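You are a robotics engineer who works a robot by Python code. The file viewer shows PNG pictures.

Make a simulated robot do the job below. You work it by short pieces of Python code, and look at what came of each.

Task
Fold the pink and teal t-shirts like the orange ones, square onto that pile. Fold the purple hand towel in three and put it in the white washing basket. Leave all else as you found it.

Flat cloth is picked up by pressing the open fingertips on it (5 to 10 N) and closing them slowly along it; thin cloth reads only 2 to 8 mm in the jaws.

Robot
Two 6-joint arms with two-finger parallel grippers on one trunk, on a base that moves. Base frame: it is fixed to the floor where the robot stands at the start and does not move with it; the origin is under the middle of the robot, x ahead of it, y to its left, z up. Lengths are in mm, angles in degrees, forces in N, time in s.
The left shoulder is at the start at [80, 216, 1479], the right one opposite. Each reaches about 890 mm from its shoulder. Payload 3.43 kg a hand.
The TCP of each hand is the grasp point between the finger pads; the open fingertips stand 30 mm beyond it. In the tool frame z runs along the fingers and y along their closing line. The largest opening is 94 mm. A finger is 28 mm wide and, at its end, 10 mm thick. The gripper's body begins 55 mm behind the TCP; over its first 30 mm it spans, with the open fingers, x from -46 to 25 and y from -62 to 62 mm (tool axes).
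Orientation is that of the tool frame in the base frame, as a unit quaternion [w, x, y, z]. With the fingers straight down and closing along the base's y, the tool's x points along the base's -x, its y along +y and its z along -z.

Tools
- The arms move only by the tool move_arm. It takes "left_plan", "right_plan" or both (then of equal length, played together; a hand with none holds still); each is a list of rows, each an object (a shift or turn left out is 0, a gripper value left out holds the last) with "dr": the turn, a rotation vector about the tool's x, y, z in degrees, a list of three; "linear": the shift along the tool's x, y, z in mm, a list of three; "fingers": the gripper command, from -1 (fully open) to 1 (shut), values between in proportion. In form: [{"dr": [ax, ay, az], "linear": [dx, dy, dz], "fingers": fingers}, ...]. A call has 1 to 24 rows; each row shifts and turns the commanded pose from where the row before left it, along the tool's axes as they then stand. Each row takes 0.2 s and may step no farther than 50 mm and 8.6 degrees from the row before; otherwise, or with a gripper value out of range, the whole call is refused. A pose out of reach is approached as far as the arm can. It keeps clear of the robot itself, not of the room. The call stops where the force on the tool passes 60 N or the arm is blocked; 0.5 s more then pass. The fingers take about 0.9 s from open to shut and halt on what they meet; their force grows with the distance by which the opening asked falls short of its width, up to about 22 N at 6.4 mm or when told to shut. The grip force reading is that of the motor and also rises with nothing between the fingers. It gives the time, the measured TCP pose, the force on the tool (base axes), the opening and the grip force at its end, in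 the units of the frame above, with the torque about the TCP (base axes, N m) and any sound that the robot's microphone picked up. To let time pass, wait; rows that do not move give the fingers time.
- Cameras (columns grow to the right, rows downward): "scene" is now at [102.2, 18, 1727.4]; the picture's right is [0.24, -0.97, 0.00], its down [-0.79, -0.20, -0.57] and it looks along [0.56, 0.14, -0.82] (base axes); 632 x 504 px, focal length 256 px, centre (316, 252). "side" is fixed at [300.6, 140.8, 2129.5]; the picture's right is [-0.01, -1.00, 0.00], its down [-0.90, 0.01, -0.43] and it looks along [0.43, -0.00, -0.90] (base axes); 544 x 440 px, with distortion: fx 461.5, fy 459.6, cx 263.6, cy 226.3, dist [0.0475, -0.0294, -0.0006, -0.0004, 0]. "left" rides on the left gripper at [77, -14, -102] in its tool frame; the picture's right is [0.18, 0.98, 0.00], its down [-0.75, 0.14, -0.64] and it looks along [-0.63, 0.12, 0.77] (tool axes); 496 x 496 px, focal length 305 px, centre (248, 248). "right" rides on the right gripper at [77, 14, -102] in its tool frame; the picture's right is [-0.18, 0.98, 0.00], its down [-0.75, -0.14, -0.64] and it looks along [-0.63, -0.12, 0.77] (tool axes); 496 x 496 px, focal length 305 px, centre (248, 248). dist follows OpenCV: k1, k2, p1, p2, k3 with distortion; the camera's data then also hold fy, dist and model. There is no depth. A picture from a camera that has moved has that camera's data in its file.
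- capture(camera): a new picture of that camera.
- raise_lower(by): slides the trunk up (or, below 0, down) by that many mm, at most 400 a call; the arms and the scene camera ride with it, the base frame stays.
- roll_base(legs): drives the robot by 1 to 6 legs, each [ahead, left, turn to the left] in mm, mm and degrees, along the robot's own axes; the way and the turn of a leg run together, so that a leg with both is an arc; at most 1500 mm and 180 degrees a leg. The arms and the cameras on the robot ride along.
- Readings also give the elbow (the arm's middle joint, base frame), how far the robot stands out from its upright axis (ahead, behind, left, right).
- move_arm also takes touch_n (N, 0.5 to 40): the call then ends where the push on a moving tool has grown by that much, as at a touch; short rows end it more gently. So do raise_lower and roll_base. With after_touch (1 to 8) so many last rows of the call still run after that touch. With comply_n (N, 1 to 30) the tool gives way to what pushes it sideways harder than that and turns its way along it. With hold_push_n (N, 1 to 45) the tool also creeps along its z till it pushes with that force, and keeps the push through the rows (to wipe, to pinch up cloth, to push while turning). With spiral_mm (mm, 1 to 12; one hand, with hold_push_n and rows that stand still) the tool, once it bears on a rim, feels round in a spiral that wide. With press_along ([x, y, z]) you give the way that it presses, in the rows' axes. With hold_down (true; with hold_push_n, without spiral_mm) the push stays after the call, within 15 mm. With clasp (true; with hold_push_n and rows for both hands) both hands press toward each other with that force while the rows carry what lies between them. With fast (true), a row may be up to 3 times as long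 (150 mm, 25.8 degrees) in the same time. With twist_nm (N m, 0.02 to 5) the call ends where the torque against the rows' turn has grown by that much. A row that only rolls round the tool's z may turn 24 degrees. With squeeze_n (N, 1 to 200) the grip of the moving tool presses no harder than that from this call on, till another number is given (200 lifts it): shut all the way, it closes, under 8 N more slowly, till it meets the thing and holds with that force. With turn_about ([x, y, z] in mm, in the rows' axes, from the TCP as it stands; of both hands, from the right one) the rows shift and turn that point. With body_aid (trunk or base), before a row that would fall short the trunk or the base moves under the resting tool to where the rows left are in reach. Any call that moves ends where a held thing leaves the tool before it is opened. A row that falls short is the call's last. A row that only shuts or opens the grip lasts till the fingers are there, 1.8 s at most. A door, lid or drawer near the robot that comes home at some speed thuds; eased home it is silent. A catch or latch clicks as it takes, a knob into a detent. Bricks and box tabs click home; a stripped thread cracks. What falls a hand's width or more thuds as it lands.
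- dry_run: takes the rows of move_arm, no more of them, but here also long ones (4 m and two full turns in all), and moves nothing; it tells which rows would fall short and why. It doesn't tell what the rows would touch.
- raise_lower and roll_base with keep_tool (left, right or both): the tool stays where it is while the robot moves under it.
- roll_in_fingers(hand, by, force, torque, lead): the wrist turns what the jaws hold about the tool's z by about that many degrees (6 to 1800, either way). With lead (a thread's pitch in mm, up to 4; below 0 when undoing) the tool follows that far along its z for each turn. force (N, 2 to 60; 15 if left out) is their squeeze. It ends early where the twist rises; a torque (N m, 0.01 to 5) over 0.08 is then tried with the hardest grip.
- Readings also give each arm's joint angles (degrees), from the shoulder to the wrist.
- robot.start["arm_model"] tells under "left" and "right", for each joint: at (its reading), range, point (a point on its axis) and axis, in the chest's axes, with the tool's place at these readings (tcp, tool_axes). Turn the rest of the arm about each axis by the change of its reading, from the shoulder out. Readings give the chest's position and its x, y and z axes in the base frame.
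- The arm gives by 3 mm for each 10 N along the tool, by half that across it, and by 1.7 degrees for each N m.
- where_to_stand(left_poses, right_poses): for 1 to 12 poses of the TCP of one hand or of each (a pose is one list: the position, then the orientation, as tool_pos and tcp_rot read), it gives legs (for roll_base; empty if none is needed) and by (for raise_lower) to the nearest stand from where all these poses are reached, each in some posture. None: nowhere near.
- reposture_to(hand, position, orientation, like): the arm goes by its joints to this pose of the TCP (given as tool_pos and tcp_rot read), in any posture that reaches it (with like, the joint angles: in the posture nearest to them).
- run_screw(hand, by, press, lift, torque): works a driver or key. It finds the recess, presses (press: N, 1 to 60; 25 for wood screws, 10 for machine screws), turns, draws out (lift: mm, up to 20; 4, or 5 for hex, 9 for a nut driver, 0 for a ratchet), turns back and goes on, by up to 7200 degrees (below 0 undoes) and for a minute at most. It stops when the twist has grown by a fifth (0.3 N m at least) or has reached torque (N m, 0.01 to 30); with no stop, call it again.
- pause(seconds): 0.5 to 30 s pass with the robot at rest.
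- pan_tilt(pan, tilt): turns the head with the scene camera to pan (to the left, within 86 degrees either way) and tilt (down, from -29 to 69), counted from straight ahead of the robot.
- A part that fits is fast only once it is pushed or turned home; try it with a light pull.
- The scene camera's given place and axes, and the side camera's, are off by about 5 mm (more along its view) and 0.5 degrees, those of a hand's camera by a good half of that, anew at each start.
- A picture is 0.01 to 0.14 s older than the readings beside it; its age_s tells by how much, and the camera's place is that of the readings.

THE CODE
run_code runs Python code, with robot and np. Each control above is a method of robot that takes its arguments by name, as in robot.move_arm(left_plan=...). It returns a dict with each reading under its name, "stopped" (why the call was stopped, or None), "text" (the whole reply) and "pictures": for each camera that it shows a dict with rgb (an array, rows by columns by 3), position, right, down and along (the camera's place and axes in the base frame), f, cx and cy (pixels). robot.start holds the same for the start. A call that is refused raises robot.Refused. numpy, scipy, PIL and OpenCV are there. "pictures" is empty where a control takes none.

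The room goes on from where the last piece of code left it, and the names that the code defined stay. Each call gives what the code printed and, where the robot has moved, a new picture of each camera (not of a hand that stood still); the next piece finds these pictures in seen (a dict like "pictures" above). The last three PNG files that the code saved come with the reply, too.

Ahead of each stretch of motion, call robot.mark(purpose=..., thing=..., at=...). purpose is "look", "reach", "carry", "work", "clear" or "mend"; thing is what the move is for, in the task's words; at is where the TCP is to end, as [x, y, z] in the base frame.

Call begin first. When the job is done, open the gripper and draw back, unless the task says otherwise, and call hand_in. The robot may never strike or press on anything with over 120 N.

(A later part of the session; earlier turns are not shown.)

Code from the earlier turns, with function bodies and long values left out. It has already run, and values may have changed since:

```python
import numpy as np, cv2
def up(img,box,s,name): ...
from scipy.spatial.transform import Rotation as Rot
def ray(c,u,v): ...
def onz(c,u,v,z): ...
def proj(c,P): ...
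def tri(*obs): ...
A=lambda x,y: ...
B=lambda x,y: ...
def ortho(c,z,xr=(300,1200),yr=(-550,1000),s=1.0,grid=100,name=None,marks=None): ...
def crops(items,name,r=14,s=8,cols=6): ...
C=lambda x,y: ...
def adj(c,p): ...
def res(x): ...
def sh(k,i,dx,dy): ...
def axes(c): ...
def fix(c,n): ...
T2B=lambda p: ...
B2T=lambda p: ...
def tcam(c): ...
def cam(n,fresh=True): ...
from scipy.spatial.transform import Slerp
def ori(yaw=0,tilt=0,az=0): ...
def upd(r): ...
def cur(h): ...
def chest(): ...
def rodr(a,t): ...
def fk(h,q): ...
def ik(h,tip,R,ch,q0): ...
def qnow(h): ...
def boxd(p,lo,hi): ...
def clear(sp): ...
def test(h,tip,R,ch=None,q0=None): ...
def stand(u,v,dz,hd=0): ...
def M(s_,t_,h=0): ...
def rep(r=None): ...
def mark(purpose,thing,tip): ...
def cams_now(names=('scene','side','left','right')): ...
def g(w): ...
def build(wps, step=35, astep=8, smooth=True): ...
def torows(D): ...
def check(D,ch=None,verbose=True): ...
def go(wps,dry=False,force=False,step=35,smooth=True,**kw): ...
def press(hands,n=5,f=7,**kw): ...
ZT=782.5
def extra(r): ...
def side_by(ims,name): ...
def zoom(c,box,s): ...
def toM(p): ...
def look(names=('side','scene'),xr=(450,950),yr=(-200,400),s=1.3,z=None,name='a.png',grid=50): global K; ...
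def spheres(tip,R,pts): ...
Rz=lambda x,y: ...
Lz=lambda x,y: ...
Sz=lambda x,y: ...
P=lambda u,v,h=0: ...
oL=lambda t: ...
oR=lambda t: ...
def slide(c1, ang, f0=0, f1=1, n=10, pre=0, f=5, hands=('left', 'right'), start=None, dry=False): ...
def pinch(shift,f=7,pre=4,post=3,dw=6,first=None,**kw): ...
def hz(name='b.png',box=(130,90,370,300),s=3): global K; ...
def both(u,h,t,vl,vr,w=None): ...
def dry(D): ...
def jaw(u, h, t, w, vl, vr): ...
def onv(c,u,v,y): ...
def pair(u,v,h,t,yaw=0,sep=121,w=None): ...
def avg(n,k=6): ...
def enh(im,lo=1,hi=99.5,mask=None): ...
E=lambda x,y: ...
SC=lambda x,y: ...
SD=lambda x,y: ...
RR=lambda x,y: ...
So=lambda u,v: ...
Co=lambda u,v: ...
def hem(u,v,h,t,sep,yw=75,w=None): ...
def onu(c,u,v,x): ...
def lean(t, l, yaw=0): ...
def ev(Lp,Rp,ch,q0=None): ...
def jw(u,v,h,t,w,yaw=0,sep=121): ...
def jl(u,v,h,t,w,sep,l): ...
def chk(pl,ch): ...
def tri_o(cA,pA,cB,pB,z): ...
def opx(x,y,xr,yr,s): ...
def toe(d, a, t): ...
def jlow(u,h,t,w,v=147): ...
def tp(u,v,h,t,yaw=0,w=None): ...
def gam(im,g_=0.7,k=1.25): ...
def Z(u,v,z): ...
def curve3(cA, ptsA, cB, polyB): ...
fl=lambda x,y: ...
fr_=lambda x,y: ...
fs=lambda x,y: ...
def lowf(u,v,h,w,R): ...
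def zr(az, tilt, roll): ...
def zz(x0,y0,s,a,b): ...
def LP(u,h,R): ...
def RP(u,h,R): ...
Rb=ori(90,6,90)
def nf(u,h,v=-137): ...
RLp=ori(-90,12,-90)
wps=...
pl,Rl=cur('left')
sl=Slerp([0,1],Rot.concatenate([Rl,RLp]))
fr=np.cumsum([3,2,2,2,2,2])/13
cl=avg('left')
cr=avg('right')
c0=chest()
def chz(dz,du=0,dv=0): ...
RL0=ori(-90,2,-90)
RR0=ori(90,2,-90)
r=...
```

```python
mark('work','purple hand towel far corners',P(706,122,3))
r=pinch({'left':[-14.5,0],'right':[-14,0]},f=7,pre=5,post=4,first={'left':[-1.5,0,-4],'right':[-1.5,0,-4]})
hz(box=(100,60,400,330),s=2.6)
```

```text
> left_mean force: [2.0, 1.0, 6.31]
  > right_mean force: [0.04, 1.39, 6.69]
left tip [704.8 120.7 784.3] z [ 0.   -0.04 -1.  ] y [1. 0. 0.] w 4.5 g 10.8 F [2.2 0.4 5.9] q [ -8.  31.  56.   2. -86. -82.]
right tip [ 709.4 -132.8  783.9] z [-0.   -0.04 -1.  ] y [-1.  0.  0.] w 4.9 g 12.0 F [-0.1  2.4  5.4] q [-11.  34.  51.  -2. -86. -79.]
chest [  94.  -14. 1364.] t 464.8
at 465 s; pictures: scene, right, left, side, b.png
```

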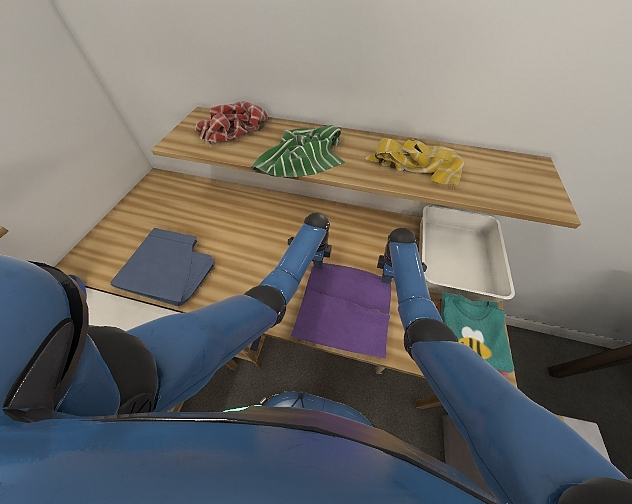

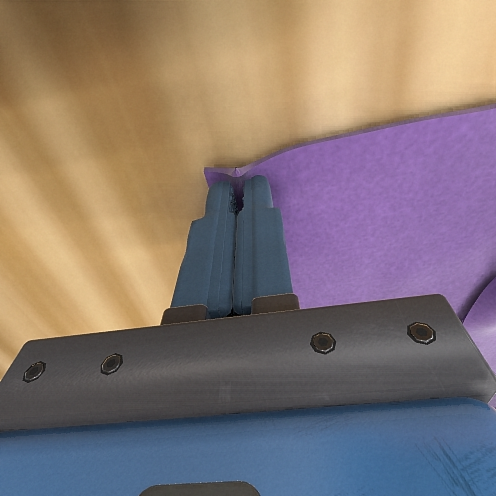

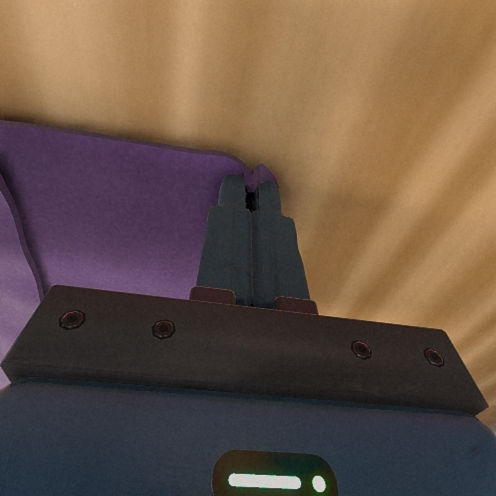

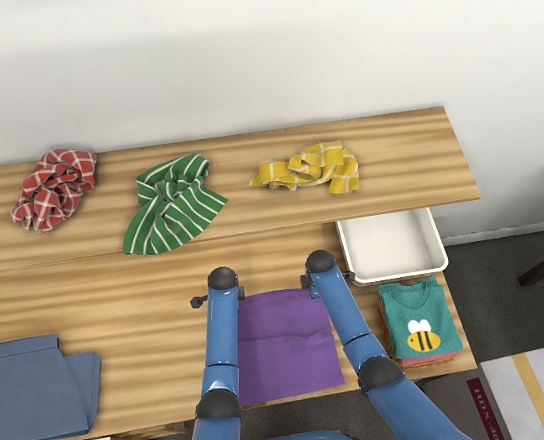

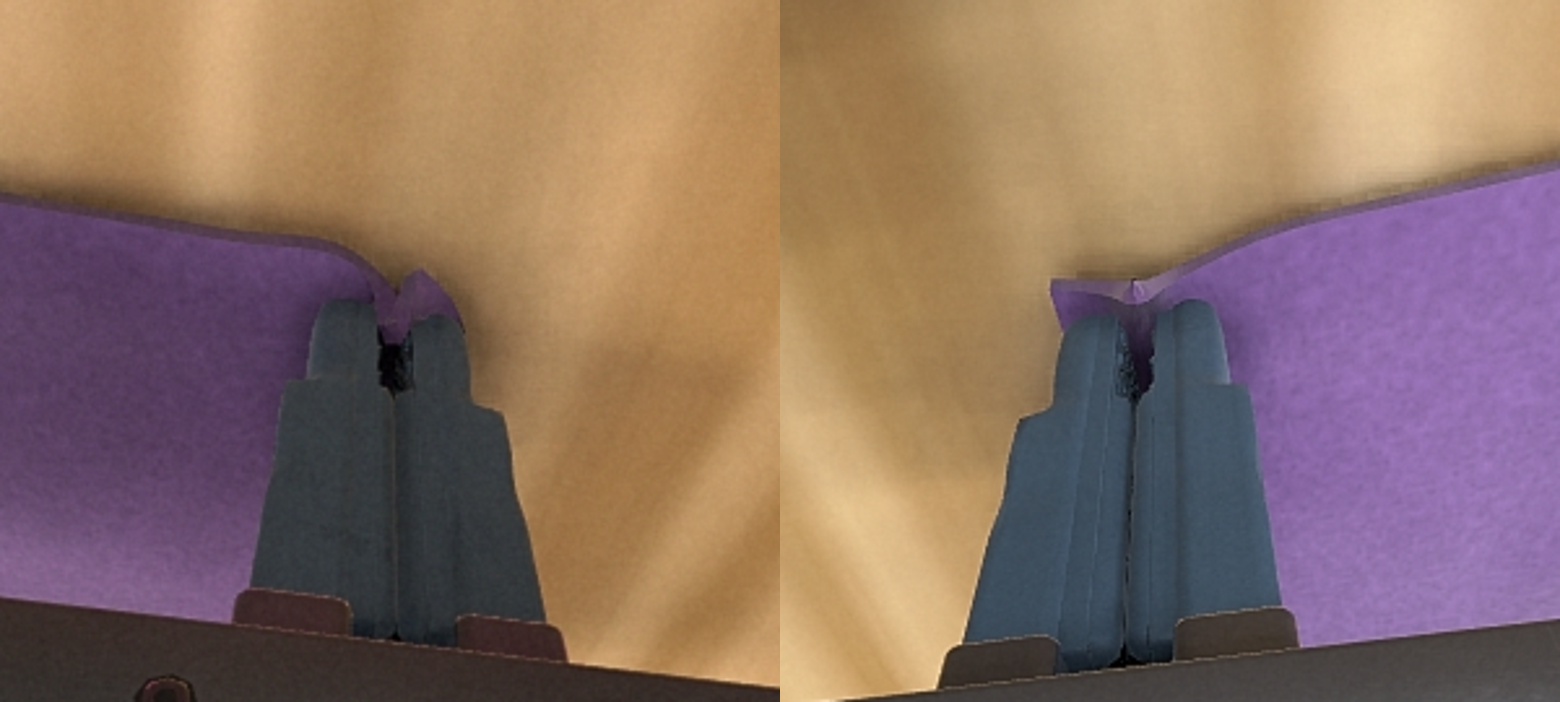

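```python
def RT2(h,t,toe_): return ori(0,t,0)*ori(0,0,0).inv()*(ori(-90,toe_,-90) if h=='left' else ori(90,toe_,90))
def W2(ul,hl,ur,hr,t,w=0,vl=121,vr=-134,n=1): return dict(left=(P(ul,vl,hl),RT2('left',t,2+t*.25),w),right=(P(ur,vr,hr),RT2('right',t,-2+t*.35),w),n=n)
mark('work','purple hand towel',P(555,121,103))
r=go([W2(700,24,704,24,3),W2(684,56,687,59,10),W2(652,90,652,96,20),W2(602,110,598,118,30),W2(555,103,549,110,38)],step=20)
look(xr=(380,800),yr=(-230,210),s=1.8,grid=50)
hz(box=(0,0,496,330),s=1.5)
```

```text
left rows 13 ikerr 0.0 maxdq 9 clear (59, 'green', 2) qend [ -8. -17. 125.   7. -69. -86.] q6 -92.0 -69.0 elb 55.0 125.0
right rows 13 ikerr 0.0 maxdq 10 clear (19, 'basket', 0) qend [-12. -18. 126.   4. -69. -82.] q6 -93.0 -69.0 elb 51.0 126.0
hand-hand 158
  > left joints allow a turn about the tool's z of: [80.0, -250.0]
  > right joints allow a turn about the tool's z of: [250.0, -90.0]
left tip [555.7 120.5 882.4] z [ 0.6  -0.2  -0.78] y [ 0.79 -0.    0.61] w 3.8 g 10.8 F [-1.6  0.   0.9] q [ -8. -17. 124.   7. -69. -86.]
right tip [ 548.8 -134.7  888.4] z [ 0.6   0.2  -0.77] y [-0.79 -0.01 -0.62] w 4.2 g 10.6 F [-0.4  1.8 -0.3] q [-12. -18. 126.   4. -69. -82.]
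chest [  97.  -14. 1364.] t 468.1
at 468 s; pictures: scene, right, left, side, a.png, b.png
```

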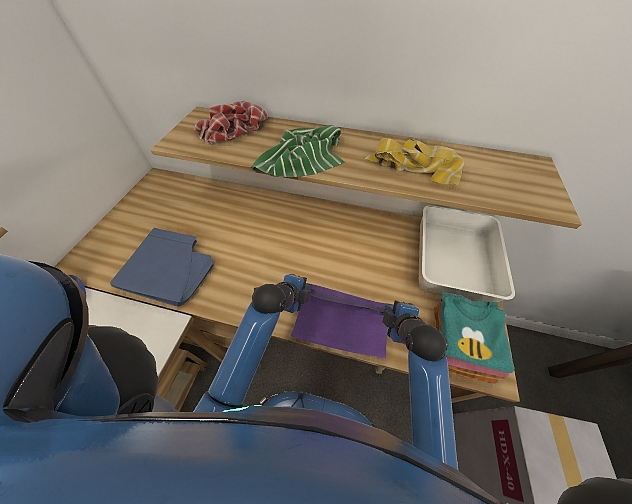

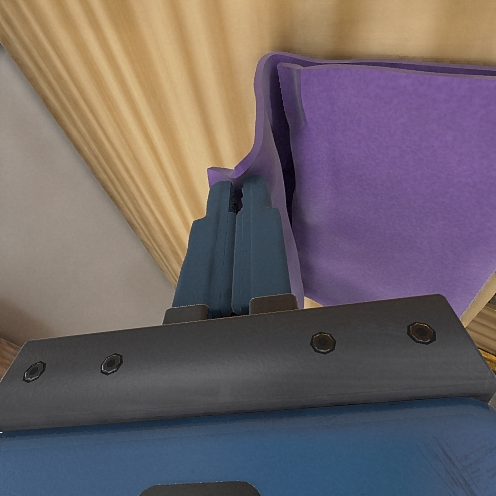

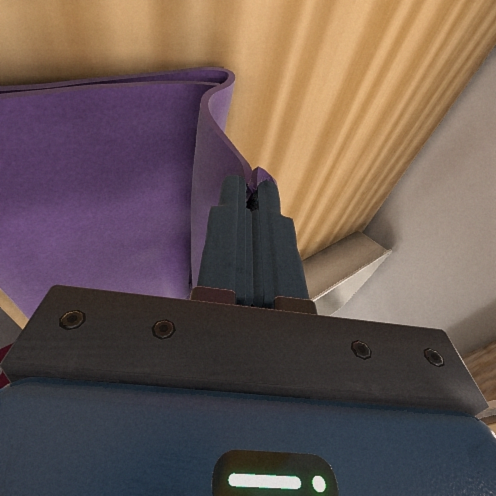

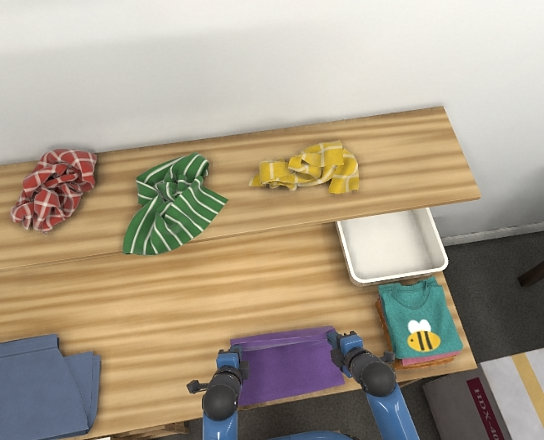

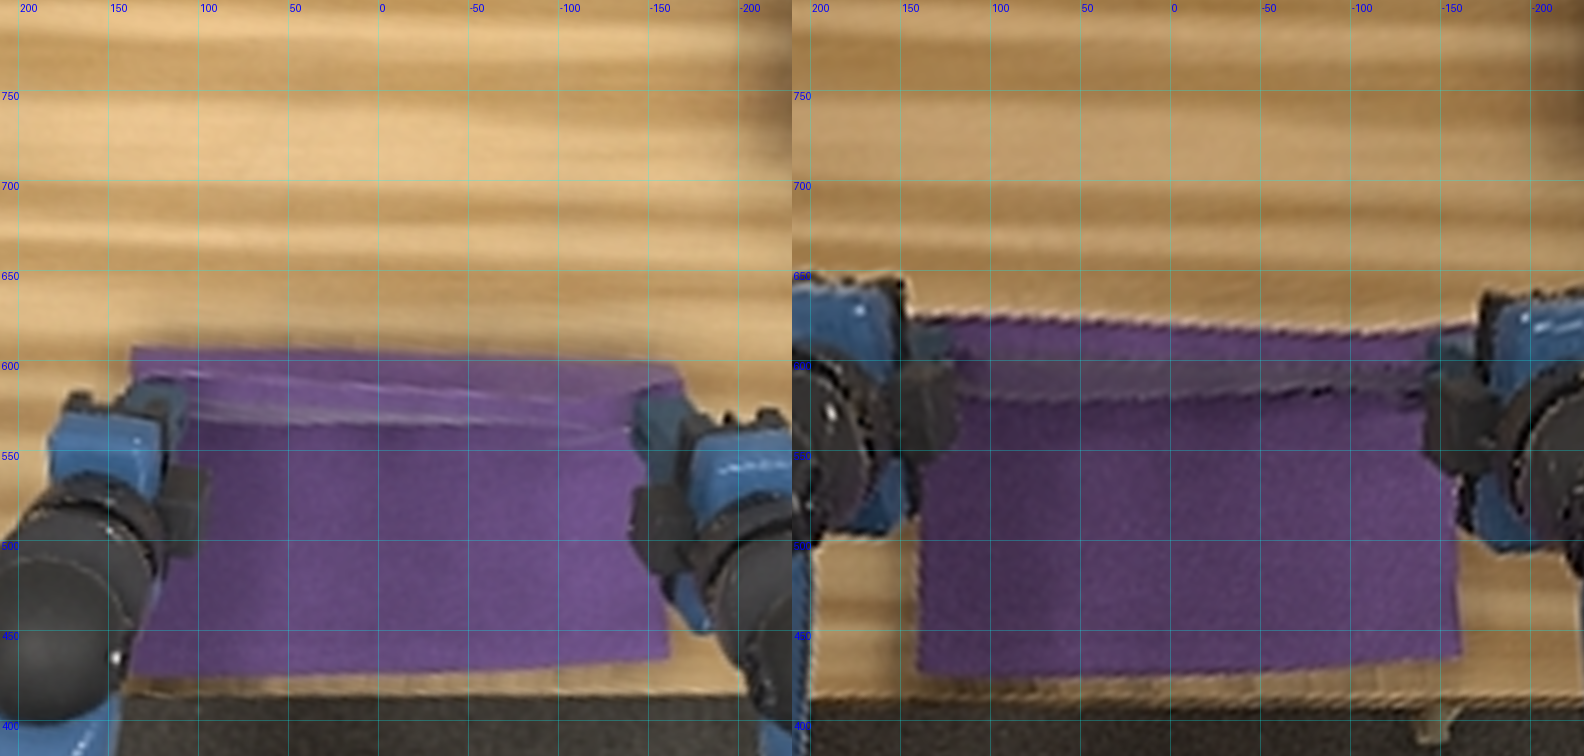

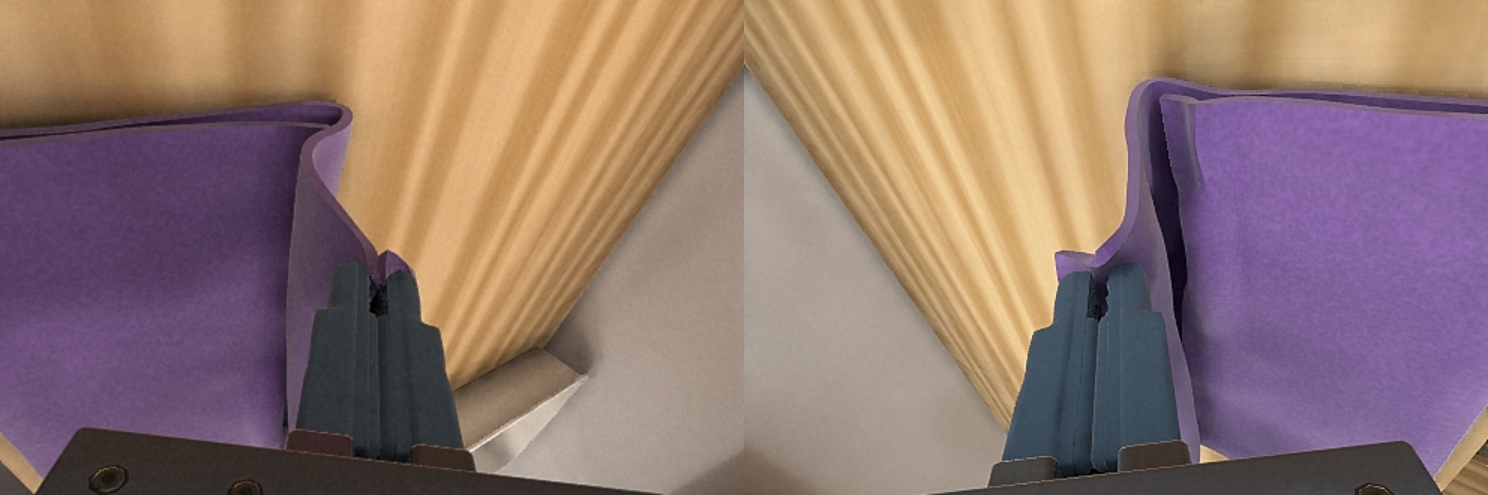

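```python
cl=avg('left');cr=avg('right')
pts=[(290,105),(325,102),(345,110),(345,122),(320,137),(306,155),(315,180),(335,208),(360,240),(380,268)]
Q=np.array([onv(cl,*zz(0,0,1.5,a,b),138) for a,b in pts])-[0,0,ZT];print(Q.round(0)[:,[0,2]].tolist());print(np.linalg.norm(np.diff(Q,axis=0),axis=1).cumsum().round())
pts=[(1230,90),(1180,83),(1152,80),(1137,95),(1131,130),(1135,180),(1128,222),(1108,245),(1098,262)]
Q=np.array([onv(cr,*zz(0,0,1.5,a-744,b),-155) for a,b in pts])-[0,0,ZT];print(Q.round(0)[:,[0,2]].tolist());print(np.linalg.norm(np.diff(Q,axis=0),axis=1).cumsum().round())
side_by([gam(zoom(cl,(160,50,300,200),5)),gam(zoom(cr,(190,35,330,200),5))],'a.png')
```

```text
[[578.0, 3.0], [594.0, 3.0], [599.0, 12.0], [593.0, 21.0], [576.0, 30.0], [563.0, 40.0], [558.0, 56.0], [555.0, 73.0], [553.0, 90.0], [551.0, 103.0]]
[ 17.  27.  38.  57.  73.  90. 107. 124. 138.]
[[562.0, -0.0], [588.0, -3.0], [603.0, -4.0], [601.0, 11.0], [584.0, 40.0], [561.0, 70.0], [549.0, 92.0], [548.0, 104.0], [546.0, 111.0]]
[ 25.  41.  56.  89. 127. 151. 163. 171.]
at 468 s; pictures: a.png
```

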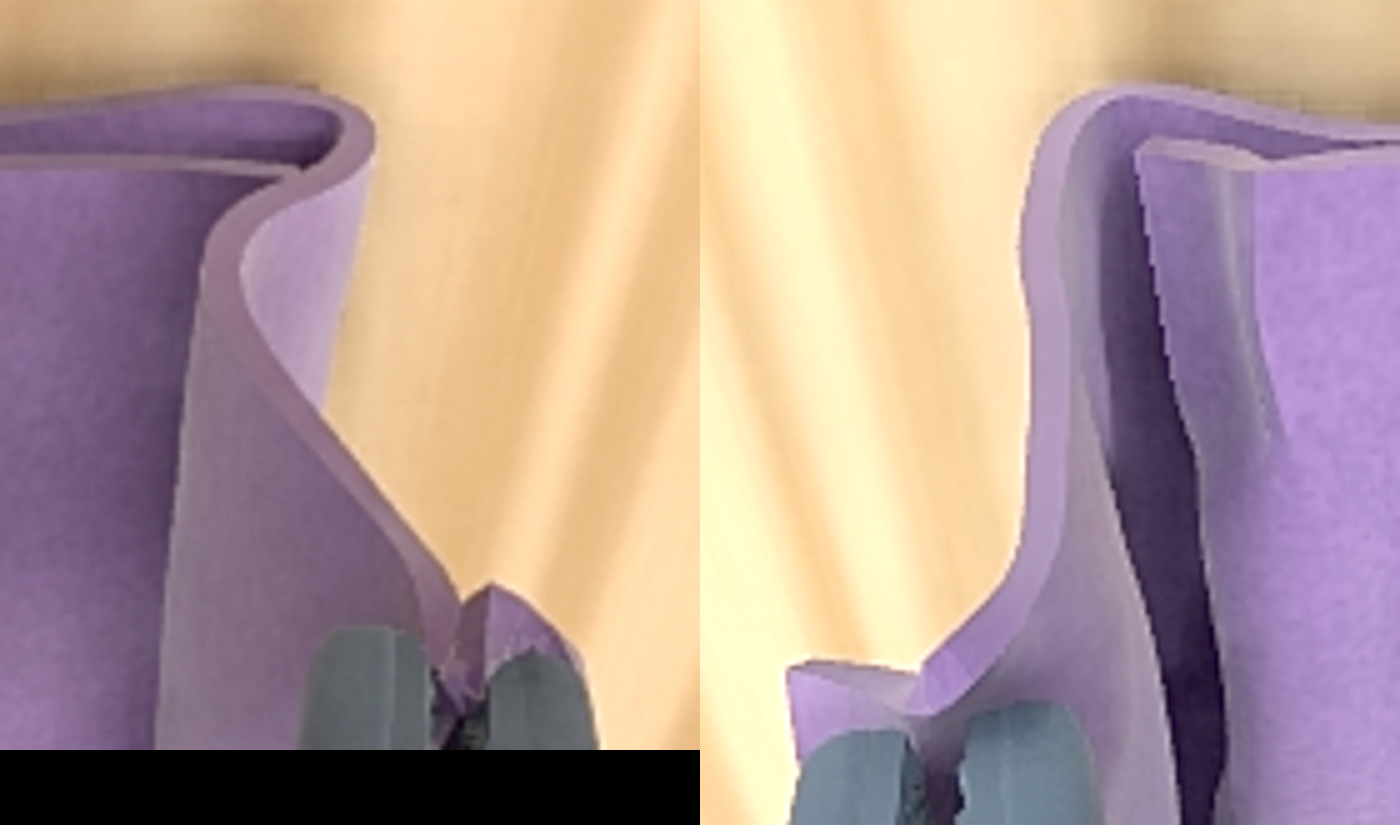

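```python
mark('work','purple hand towel',P(490,121,52))
r=go([W2(528,104,524,104,42,n=2),W2(503,78,500,77,45,n=2),W2(488,50,485,49,47,n=2)],step=20)
look(xr=(380,700),yr=(-230,210),s=1.8,grid=50)
cl=avg('left');cr=avg('right')
side_by([gam(zoom(cl,(60,40,400,260),2.4)),gam(zoom(cr,(100,40,440,260),2.4))],'b.png')
```

```text
left rows 6 ikerr 0.0 maxdq 6 clear (64, 'table', 6) qend [-10. -33. 120.  10. -39. -91.] q6 -69.0 -39.0 elb 120.0 128.0
right rows 6 ikerr 0.0 maxdq 7 clear (64, 'table', 6) qend [-14. -33. 120.   6. -38. -85.] q6 -69.0 -38.0 elb 120.0 128.0
hand-hand 209
  > left joints allow a turn about the tool's z of: [80.0, -260.0]
  > right joints allow a turn about the tool's z of: [250.0, -90.0]
left tip [487.3 120.9 831.8] z [ 0.71 -0.23 -0.66] y [0.68 0.01 0.73] w 3.8 g 10.7 F [-1.8 -1.1  4.9] q [-10. -33. 120.  10. -39. -90.]
right tip [ 484.2 -133.3  831.3] z [ 0.71  0.24 -0.66] y [-0.68  0.   -0.73] w 3.8 g 10.7 F [-0.6  2.6  1.2] q [-15. -33. 120.   4. -39. -83.]
chest [  95.  -14. 1364.] t 469.8
at 470 s; pictures: scene, right, left, side, a.png, b.png
```

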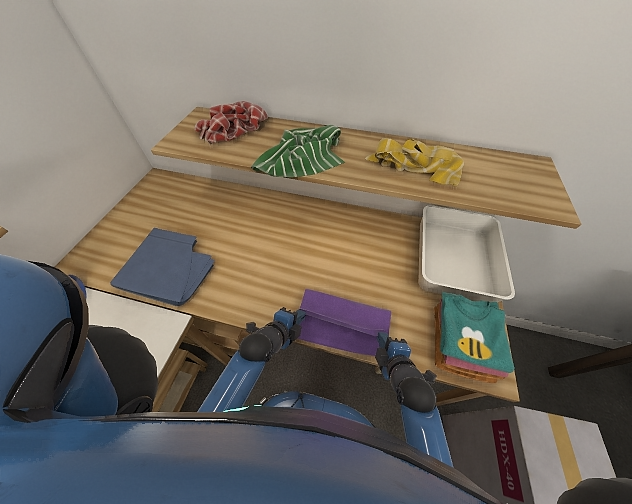

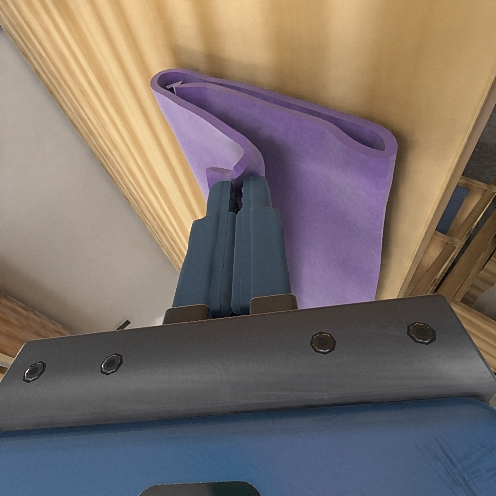

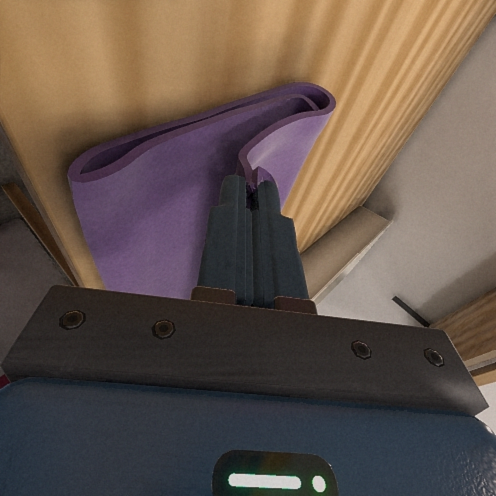

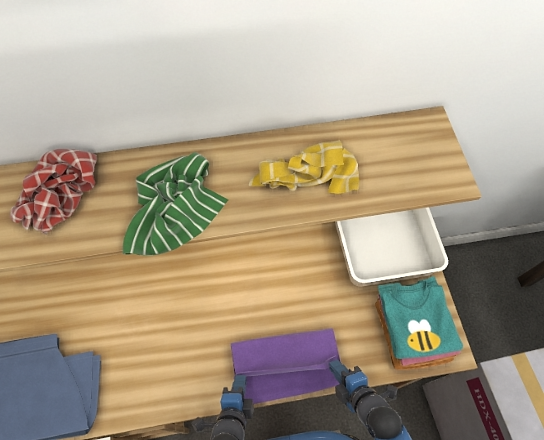

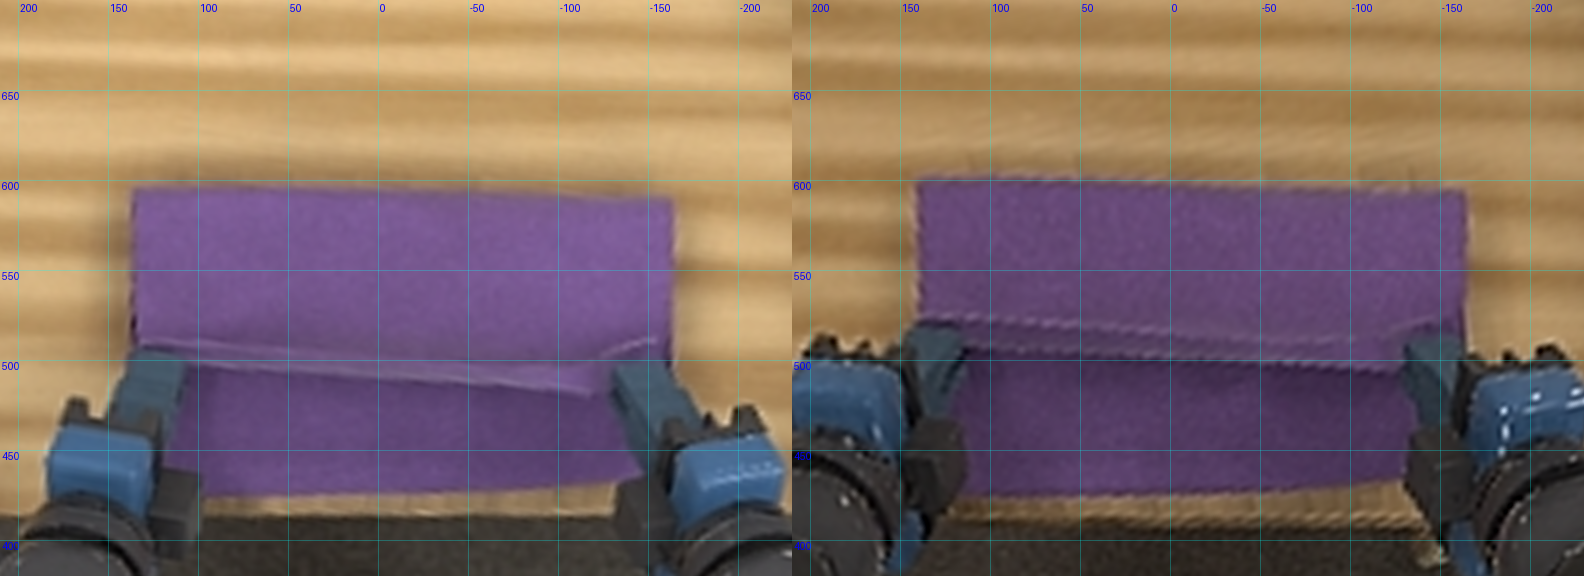

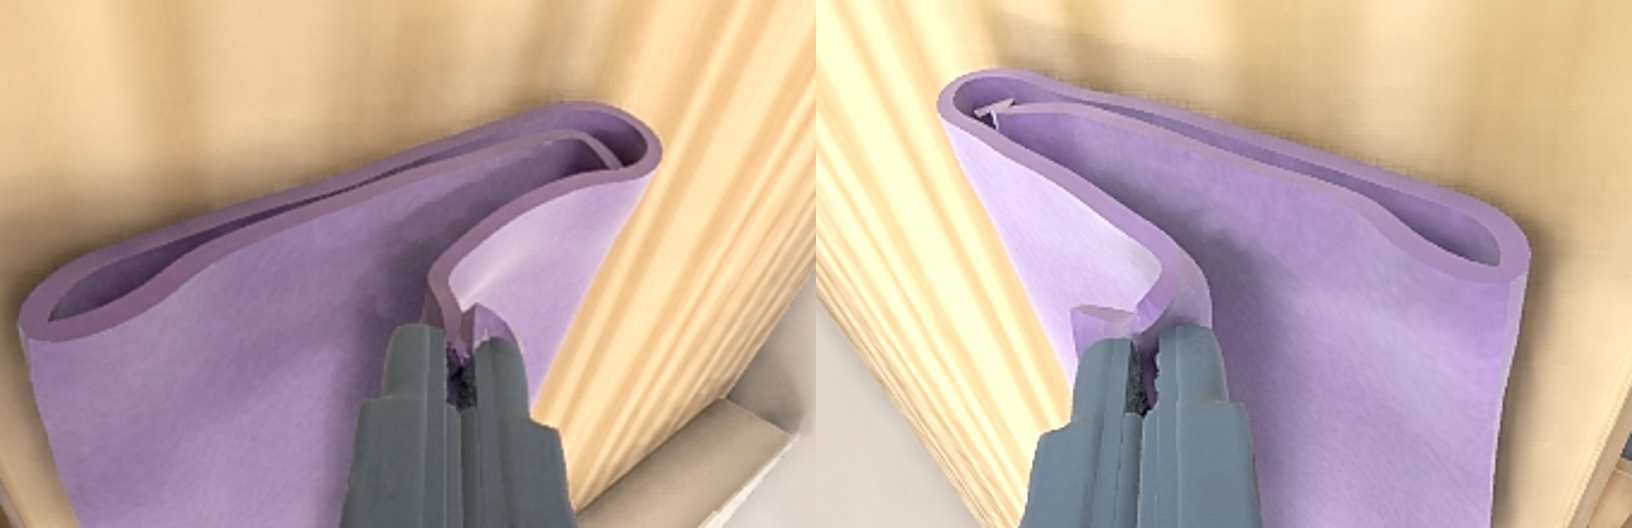

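```python
mark('work','purple hand towel',P(487,121,26))
def W3(ul,hl,ur,hr,t,w=0,n=1,vl=121,vr=-134): return dict(left=(P(ul,vl,hl),RT2('left',t,2+t*.25),w),right=(P(ur,vr,hr),RT2('right',t,1+t*.28),w),n=n)
r=go([W3(483,38,481,38,30,n=2),W3(481,29,479,29,10,n=3),W3(483,27,481,27,6,30,n=3),W3(488,26,486,26,4,50,n=3)],step=20)
look(xr=(380,700),yr=(-230,210),s=1.8,grid=50)
cl=avg('left');cr=avg('right')
side_by([gam(zoom(cl,(90,60,430,280),2.4)),gam(zoom(cr,(60,60,400,280),2.4))],'b.png')
```

```text
left rows 12 ikerr 0.0 maxdq 10 clear (64, 'table', 0) qend [ -13.   -8.  112.    2. -100.  -77.] q6 -100.0 -39.0 elb 112.0 122.0
right rows 12 ikerr 0.0 maxdq 10 clear (65, 'table', 0) qend [ -16.   -7.  112.    1. -100.  -73.] q6 -100.0 -39.0 elb 112.0 122.0
hand-hand 175
  > left joints allow a turn about the tool's z of: [90.0, -240.0]
  > right joints allow a turn about the tool's z of: [240.0, -90.0]
left tip [488.4 121.9 808.5] z [ 0.08 -0.05 -1.  ] y [ 1.   -0.01  0.08] w 50.0 g 0.1 F [-1.8 -0.4  1.8] q [-13.  -8. 112.   2. -99. -77.]
right tip [ 485.6 -134.7  809. ] z [ 0.07  0.04 -1.  ] y [-1.   -0.01 -0.07] w 49.7 g 0.1 F [-1.8  0.6  0.7] q [ -16.   -8.  112.    1. -100.  -74.]
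chest [  96.  -14. 1364.] t 473.1
at 474 s; pictures: scene, right, left, side, a.png, b.png
```

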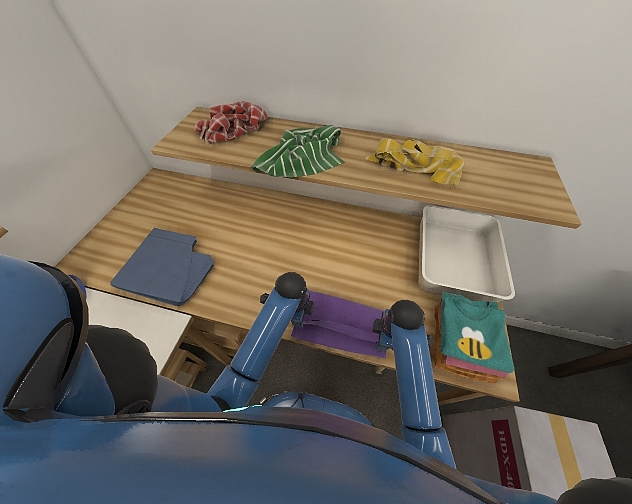

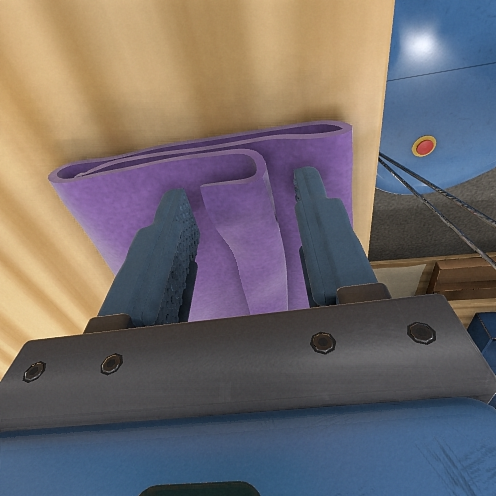

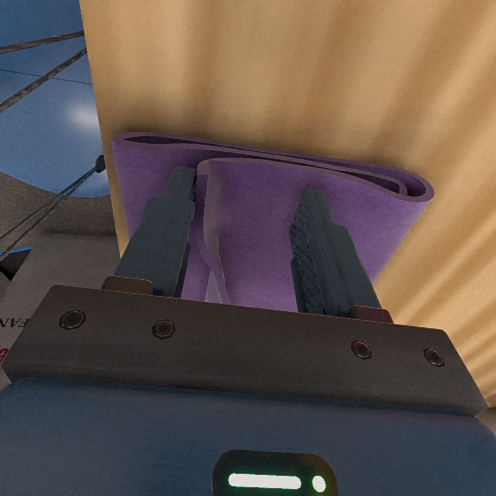

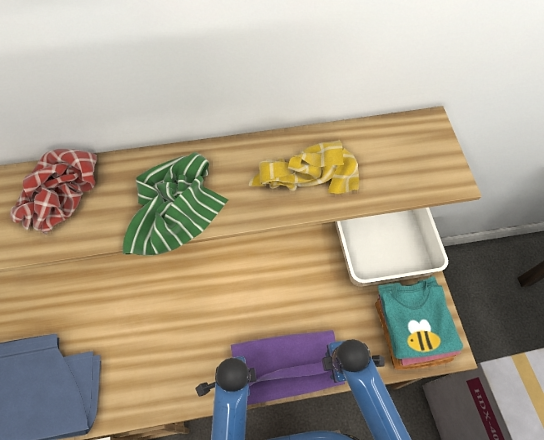

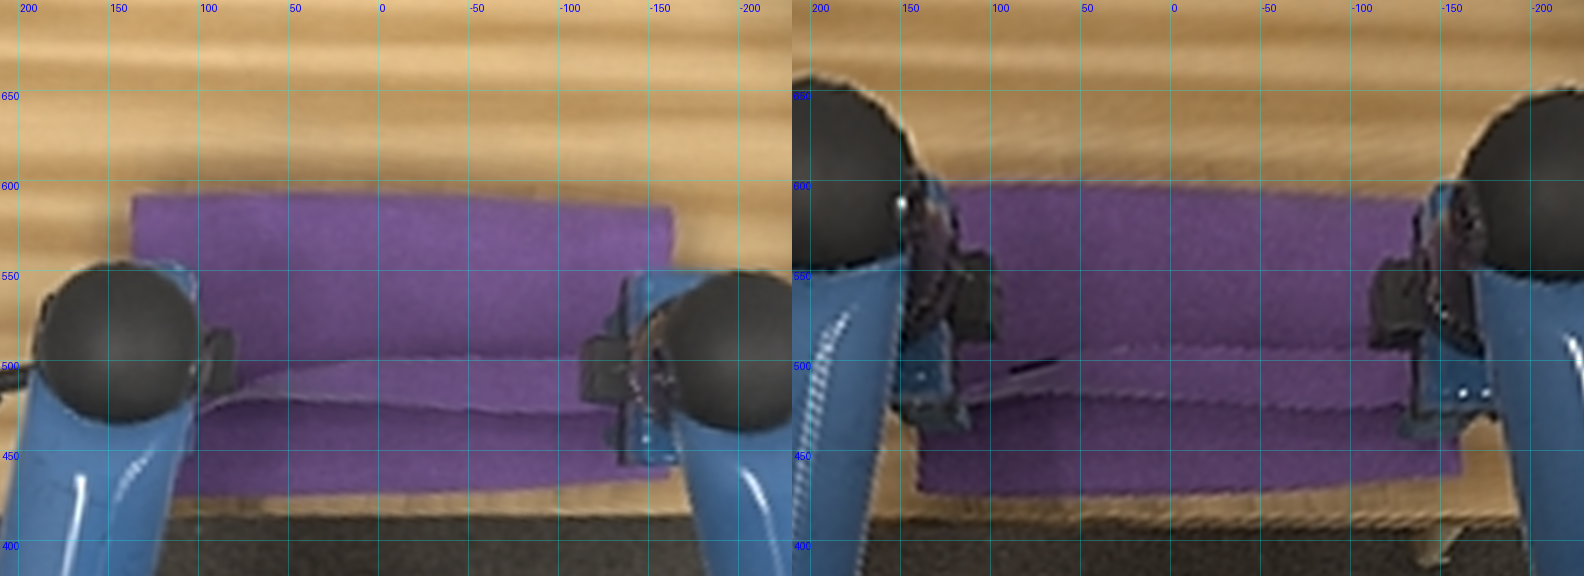

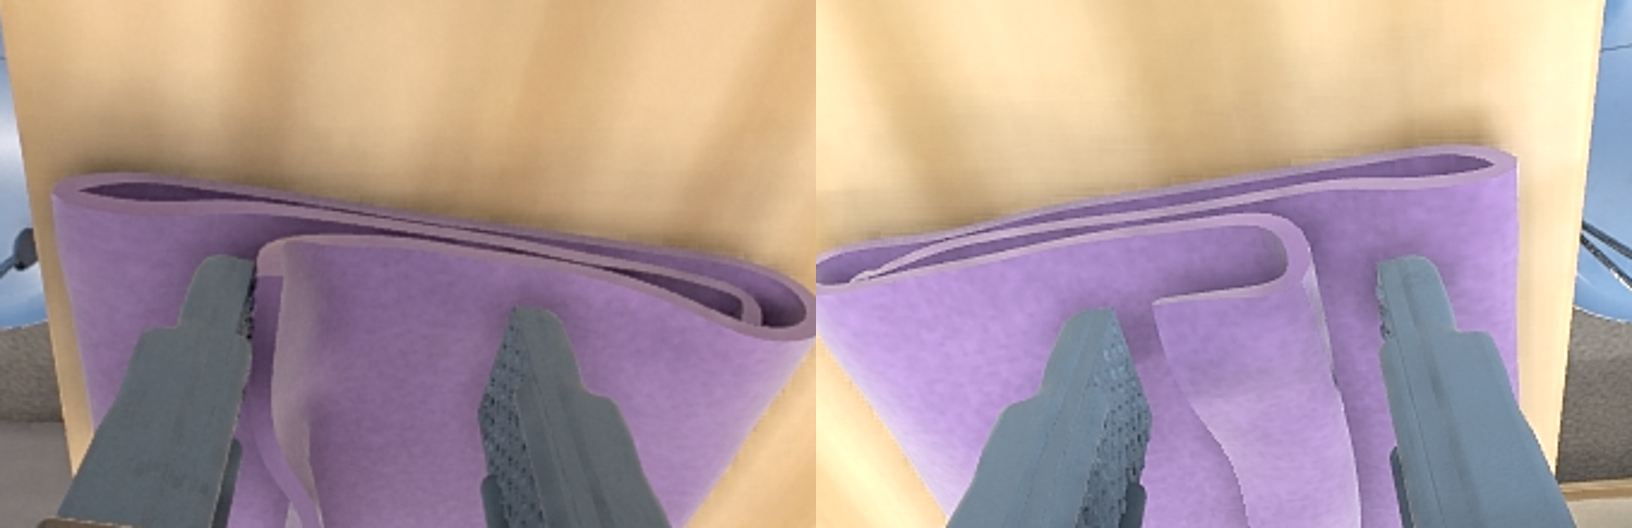

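```python
def prof(c,pts,x0,y0,s,v,off=0):
    Q=np.array([onv(c,*zz(x0,y0,s,a-off,b),v) for a,b in pts])-[0,0,ZT];return Q.round(0)[:,[0,2]].astype(int).tolist()
for v in(-157,-154):
    print('R',v,'bottom',prof(cr,[(1470,146),(1300,172),(1100,205),(900,235)],60,60,2.4,v,816))
    print('   flap1 top',prof(cr,[(1515,160),(1490,180),(1430,190),(1350,188),(1250,200),(1100,222)],60,60,2.4,v,816))
    print('   flap2 top',prof(cr,[(860,285),(950,268),(1050,252),(1150,235),(1240,226),(1285,245),(1305,255),(1285,290),(1220,300),(1155,303)],60,60,2.4,v,816))
for v in(139,136):
    print('L',v,'bottom',prof(cl,[(110,174),(300,198),(500,228),(720,255)],90,60,2.4,v))
    print('   flap1 top',prof(cl,[(55,195),(90,208),(150,212),(250,212),(400,232)],90,60,2.4,v))
    print('   flap2 top',prof(cl,[(770,340),(700,318),(600,280),(500,262),(400,248),(300,246),(270,272)],90,60,2.4,v))
cs=avg('side',8);cc=avg('scene',8)
side_by([gam(ortho(c,ZT+22,xr=(410,610),yr=(-180,160),s=2.3,grid=20)) for c in(cs,cc)],'a.png')
```

```text
R -157 bottom [[441, 0], [476, 0], [520, 1], [569, 1]]
   flap1 top [[434, 10], [440, 17], [451, 17], [465, 11], [486, 10], [518, 10]]
   flap2 top [[567, 24], [548, 22], [526, 21], [505, 20], [487, 21], [477, 32], [474, 36], [477, 47], [487, 48], [499, 46]]
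R -154 bottom [[440, -8], [477, -8], [523, -7], [574, -7]]
   flap1 top [[433, 3], [439, 10], [450, 11], [466, 4], [487, 3], [521, 3]]
   flap2 top [[573, 17], [552, 15], [529, 14], [507, 13], [488, 15], [478, 26], [474, 31], [477, 42], [489, 43], [501, 41]]
L 139 bottom [[432, 5], [470, 4], [514, 5], [568, 3]]
   flap1 top [[425, 17], [432, 20], [442, 18], [460, 13], [491, 13]]
   flap2 top [[563, 38], [550, 33], [532, 22], [511, 20], [490, 20], [470, 24], [465, 35]]
L 136 bottom [[431, -2], [470, -3], [516, -2], [572, -4]]
   flap1 top [[423, 11], [430, 14], [441, 13], [460, 7], [492, 7]]
   flap2 top [[567, 33], [554, 27], [535, 17], [513, 14], [491, 14], [471, 19], [465, 30]]
at 474 s; pictures: a.png
```

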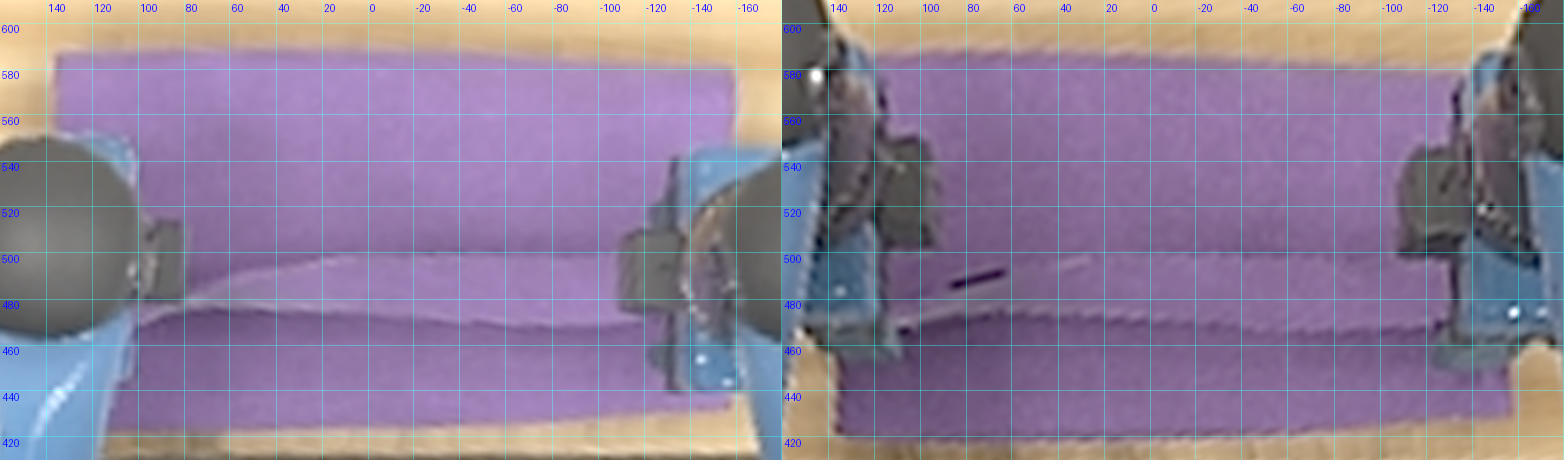

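```python
mark('work','purple hand towel',P(428,88,21))
RLv=ori(-90,2,-90);RRv=ori(90,2,90)
def W4(ul,vl,hl,ur,vr,hr,w=50,n=1): return dict(left=(P(ul,vl,hl),RLv,w),right=(P(ur,vr,hr),RRv,w),n=n)
r=go([W4(483,112,22,485,-136,20.5,n=2),W4(468,90,21.5,472,-136,20.5,n=2),W4(445,86,21.5,448,-134,21,n=3),W4(426,86,22.5,428,-132,22.5,n=2),W4(422,88,42,424,-134,42,n=2)],step=20)
look(xr=(380,700),yr=(-230,210),s=1.8,grid=50)
cl=avg('left');cr=avg('right')
side_by([gam(zoom(cl,(150,20,490,280),2.4)),gam(zoom(cr,(0,20,340,280),2.4))],'b.png')
```

```text
left rows 11 ikerr 0.0 maxdq 2 clear (97, 'table', 1) qend [ -23.  -13.  120.    2. -106.  -66.] q6 -106.0 -99.0 elb 109.0 120.0
right rows 11 ikerr 0.0 maxdq 2 clear (96, 'table', 1) qend [ -19.  -14.  121.    2. -106.  -70.] q6 -106.0 -100.0 elb 109.0 121.0
hand-hand 136
  > left joints allow a turn about the tool's z of: [100.0, -230.0]
  > right joints allow a turn about the tool's z of: [240.0, -100.0]
left tip [422.3  87.1 825.1] z [-0.   -0.03 -1.  ] y [ 1.  0. -0.] w 50.0 g 0.0 F [-1.3 -0.  -0.7] q [ -24.  -13.  120.    2. -106.  -66.]
right tip [ 423.9 -133.8  824.7] z [-0.    0.03 -1.  ] y [-1.  0.  0.] w 49.7 g 0.0 F [-0.7  0.  -0.6] q [ -20.  -14.  121.    2. -106.  -70.]
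chest [  95.  -14. 1364.] t 476.5
at 477 s; pictures: scene, right, left, side, a.png, b.png
```

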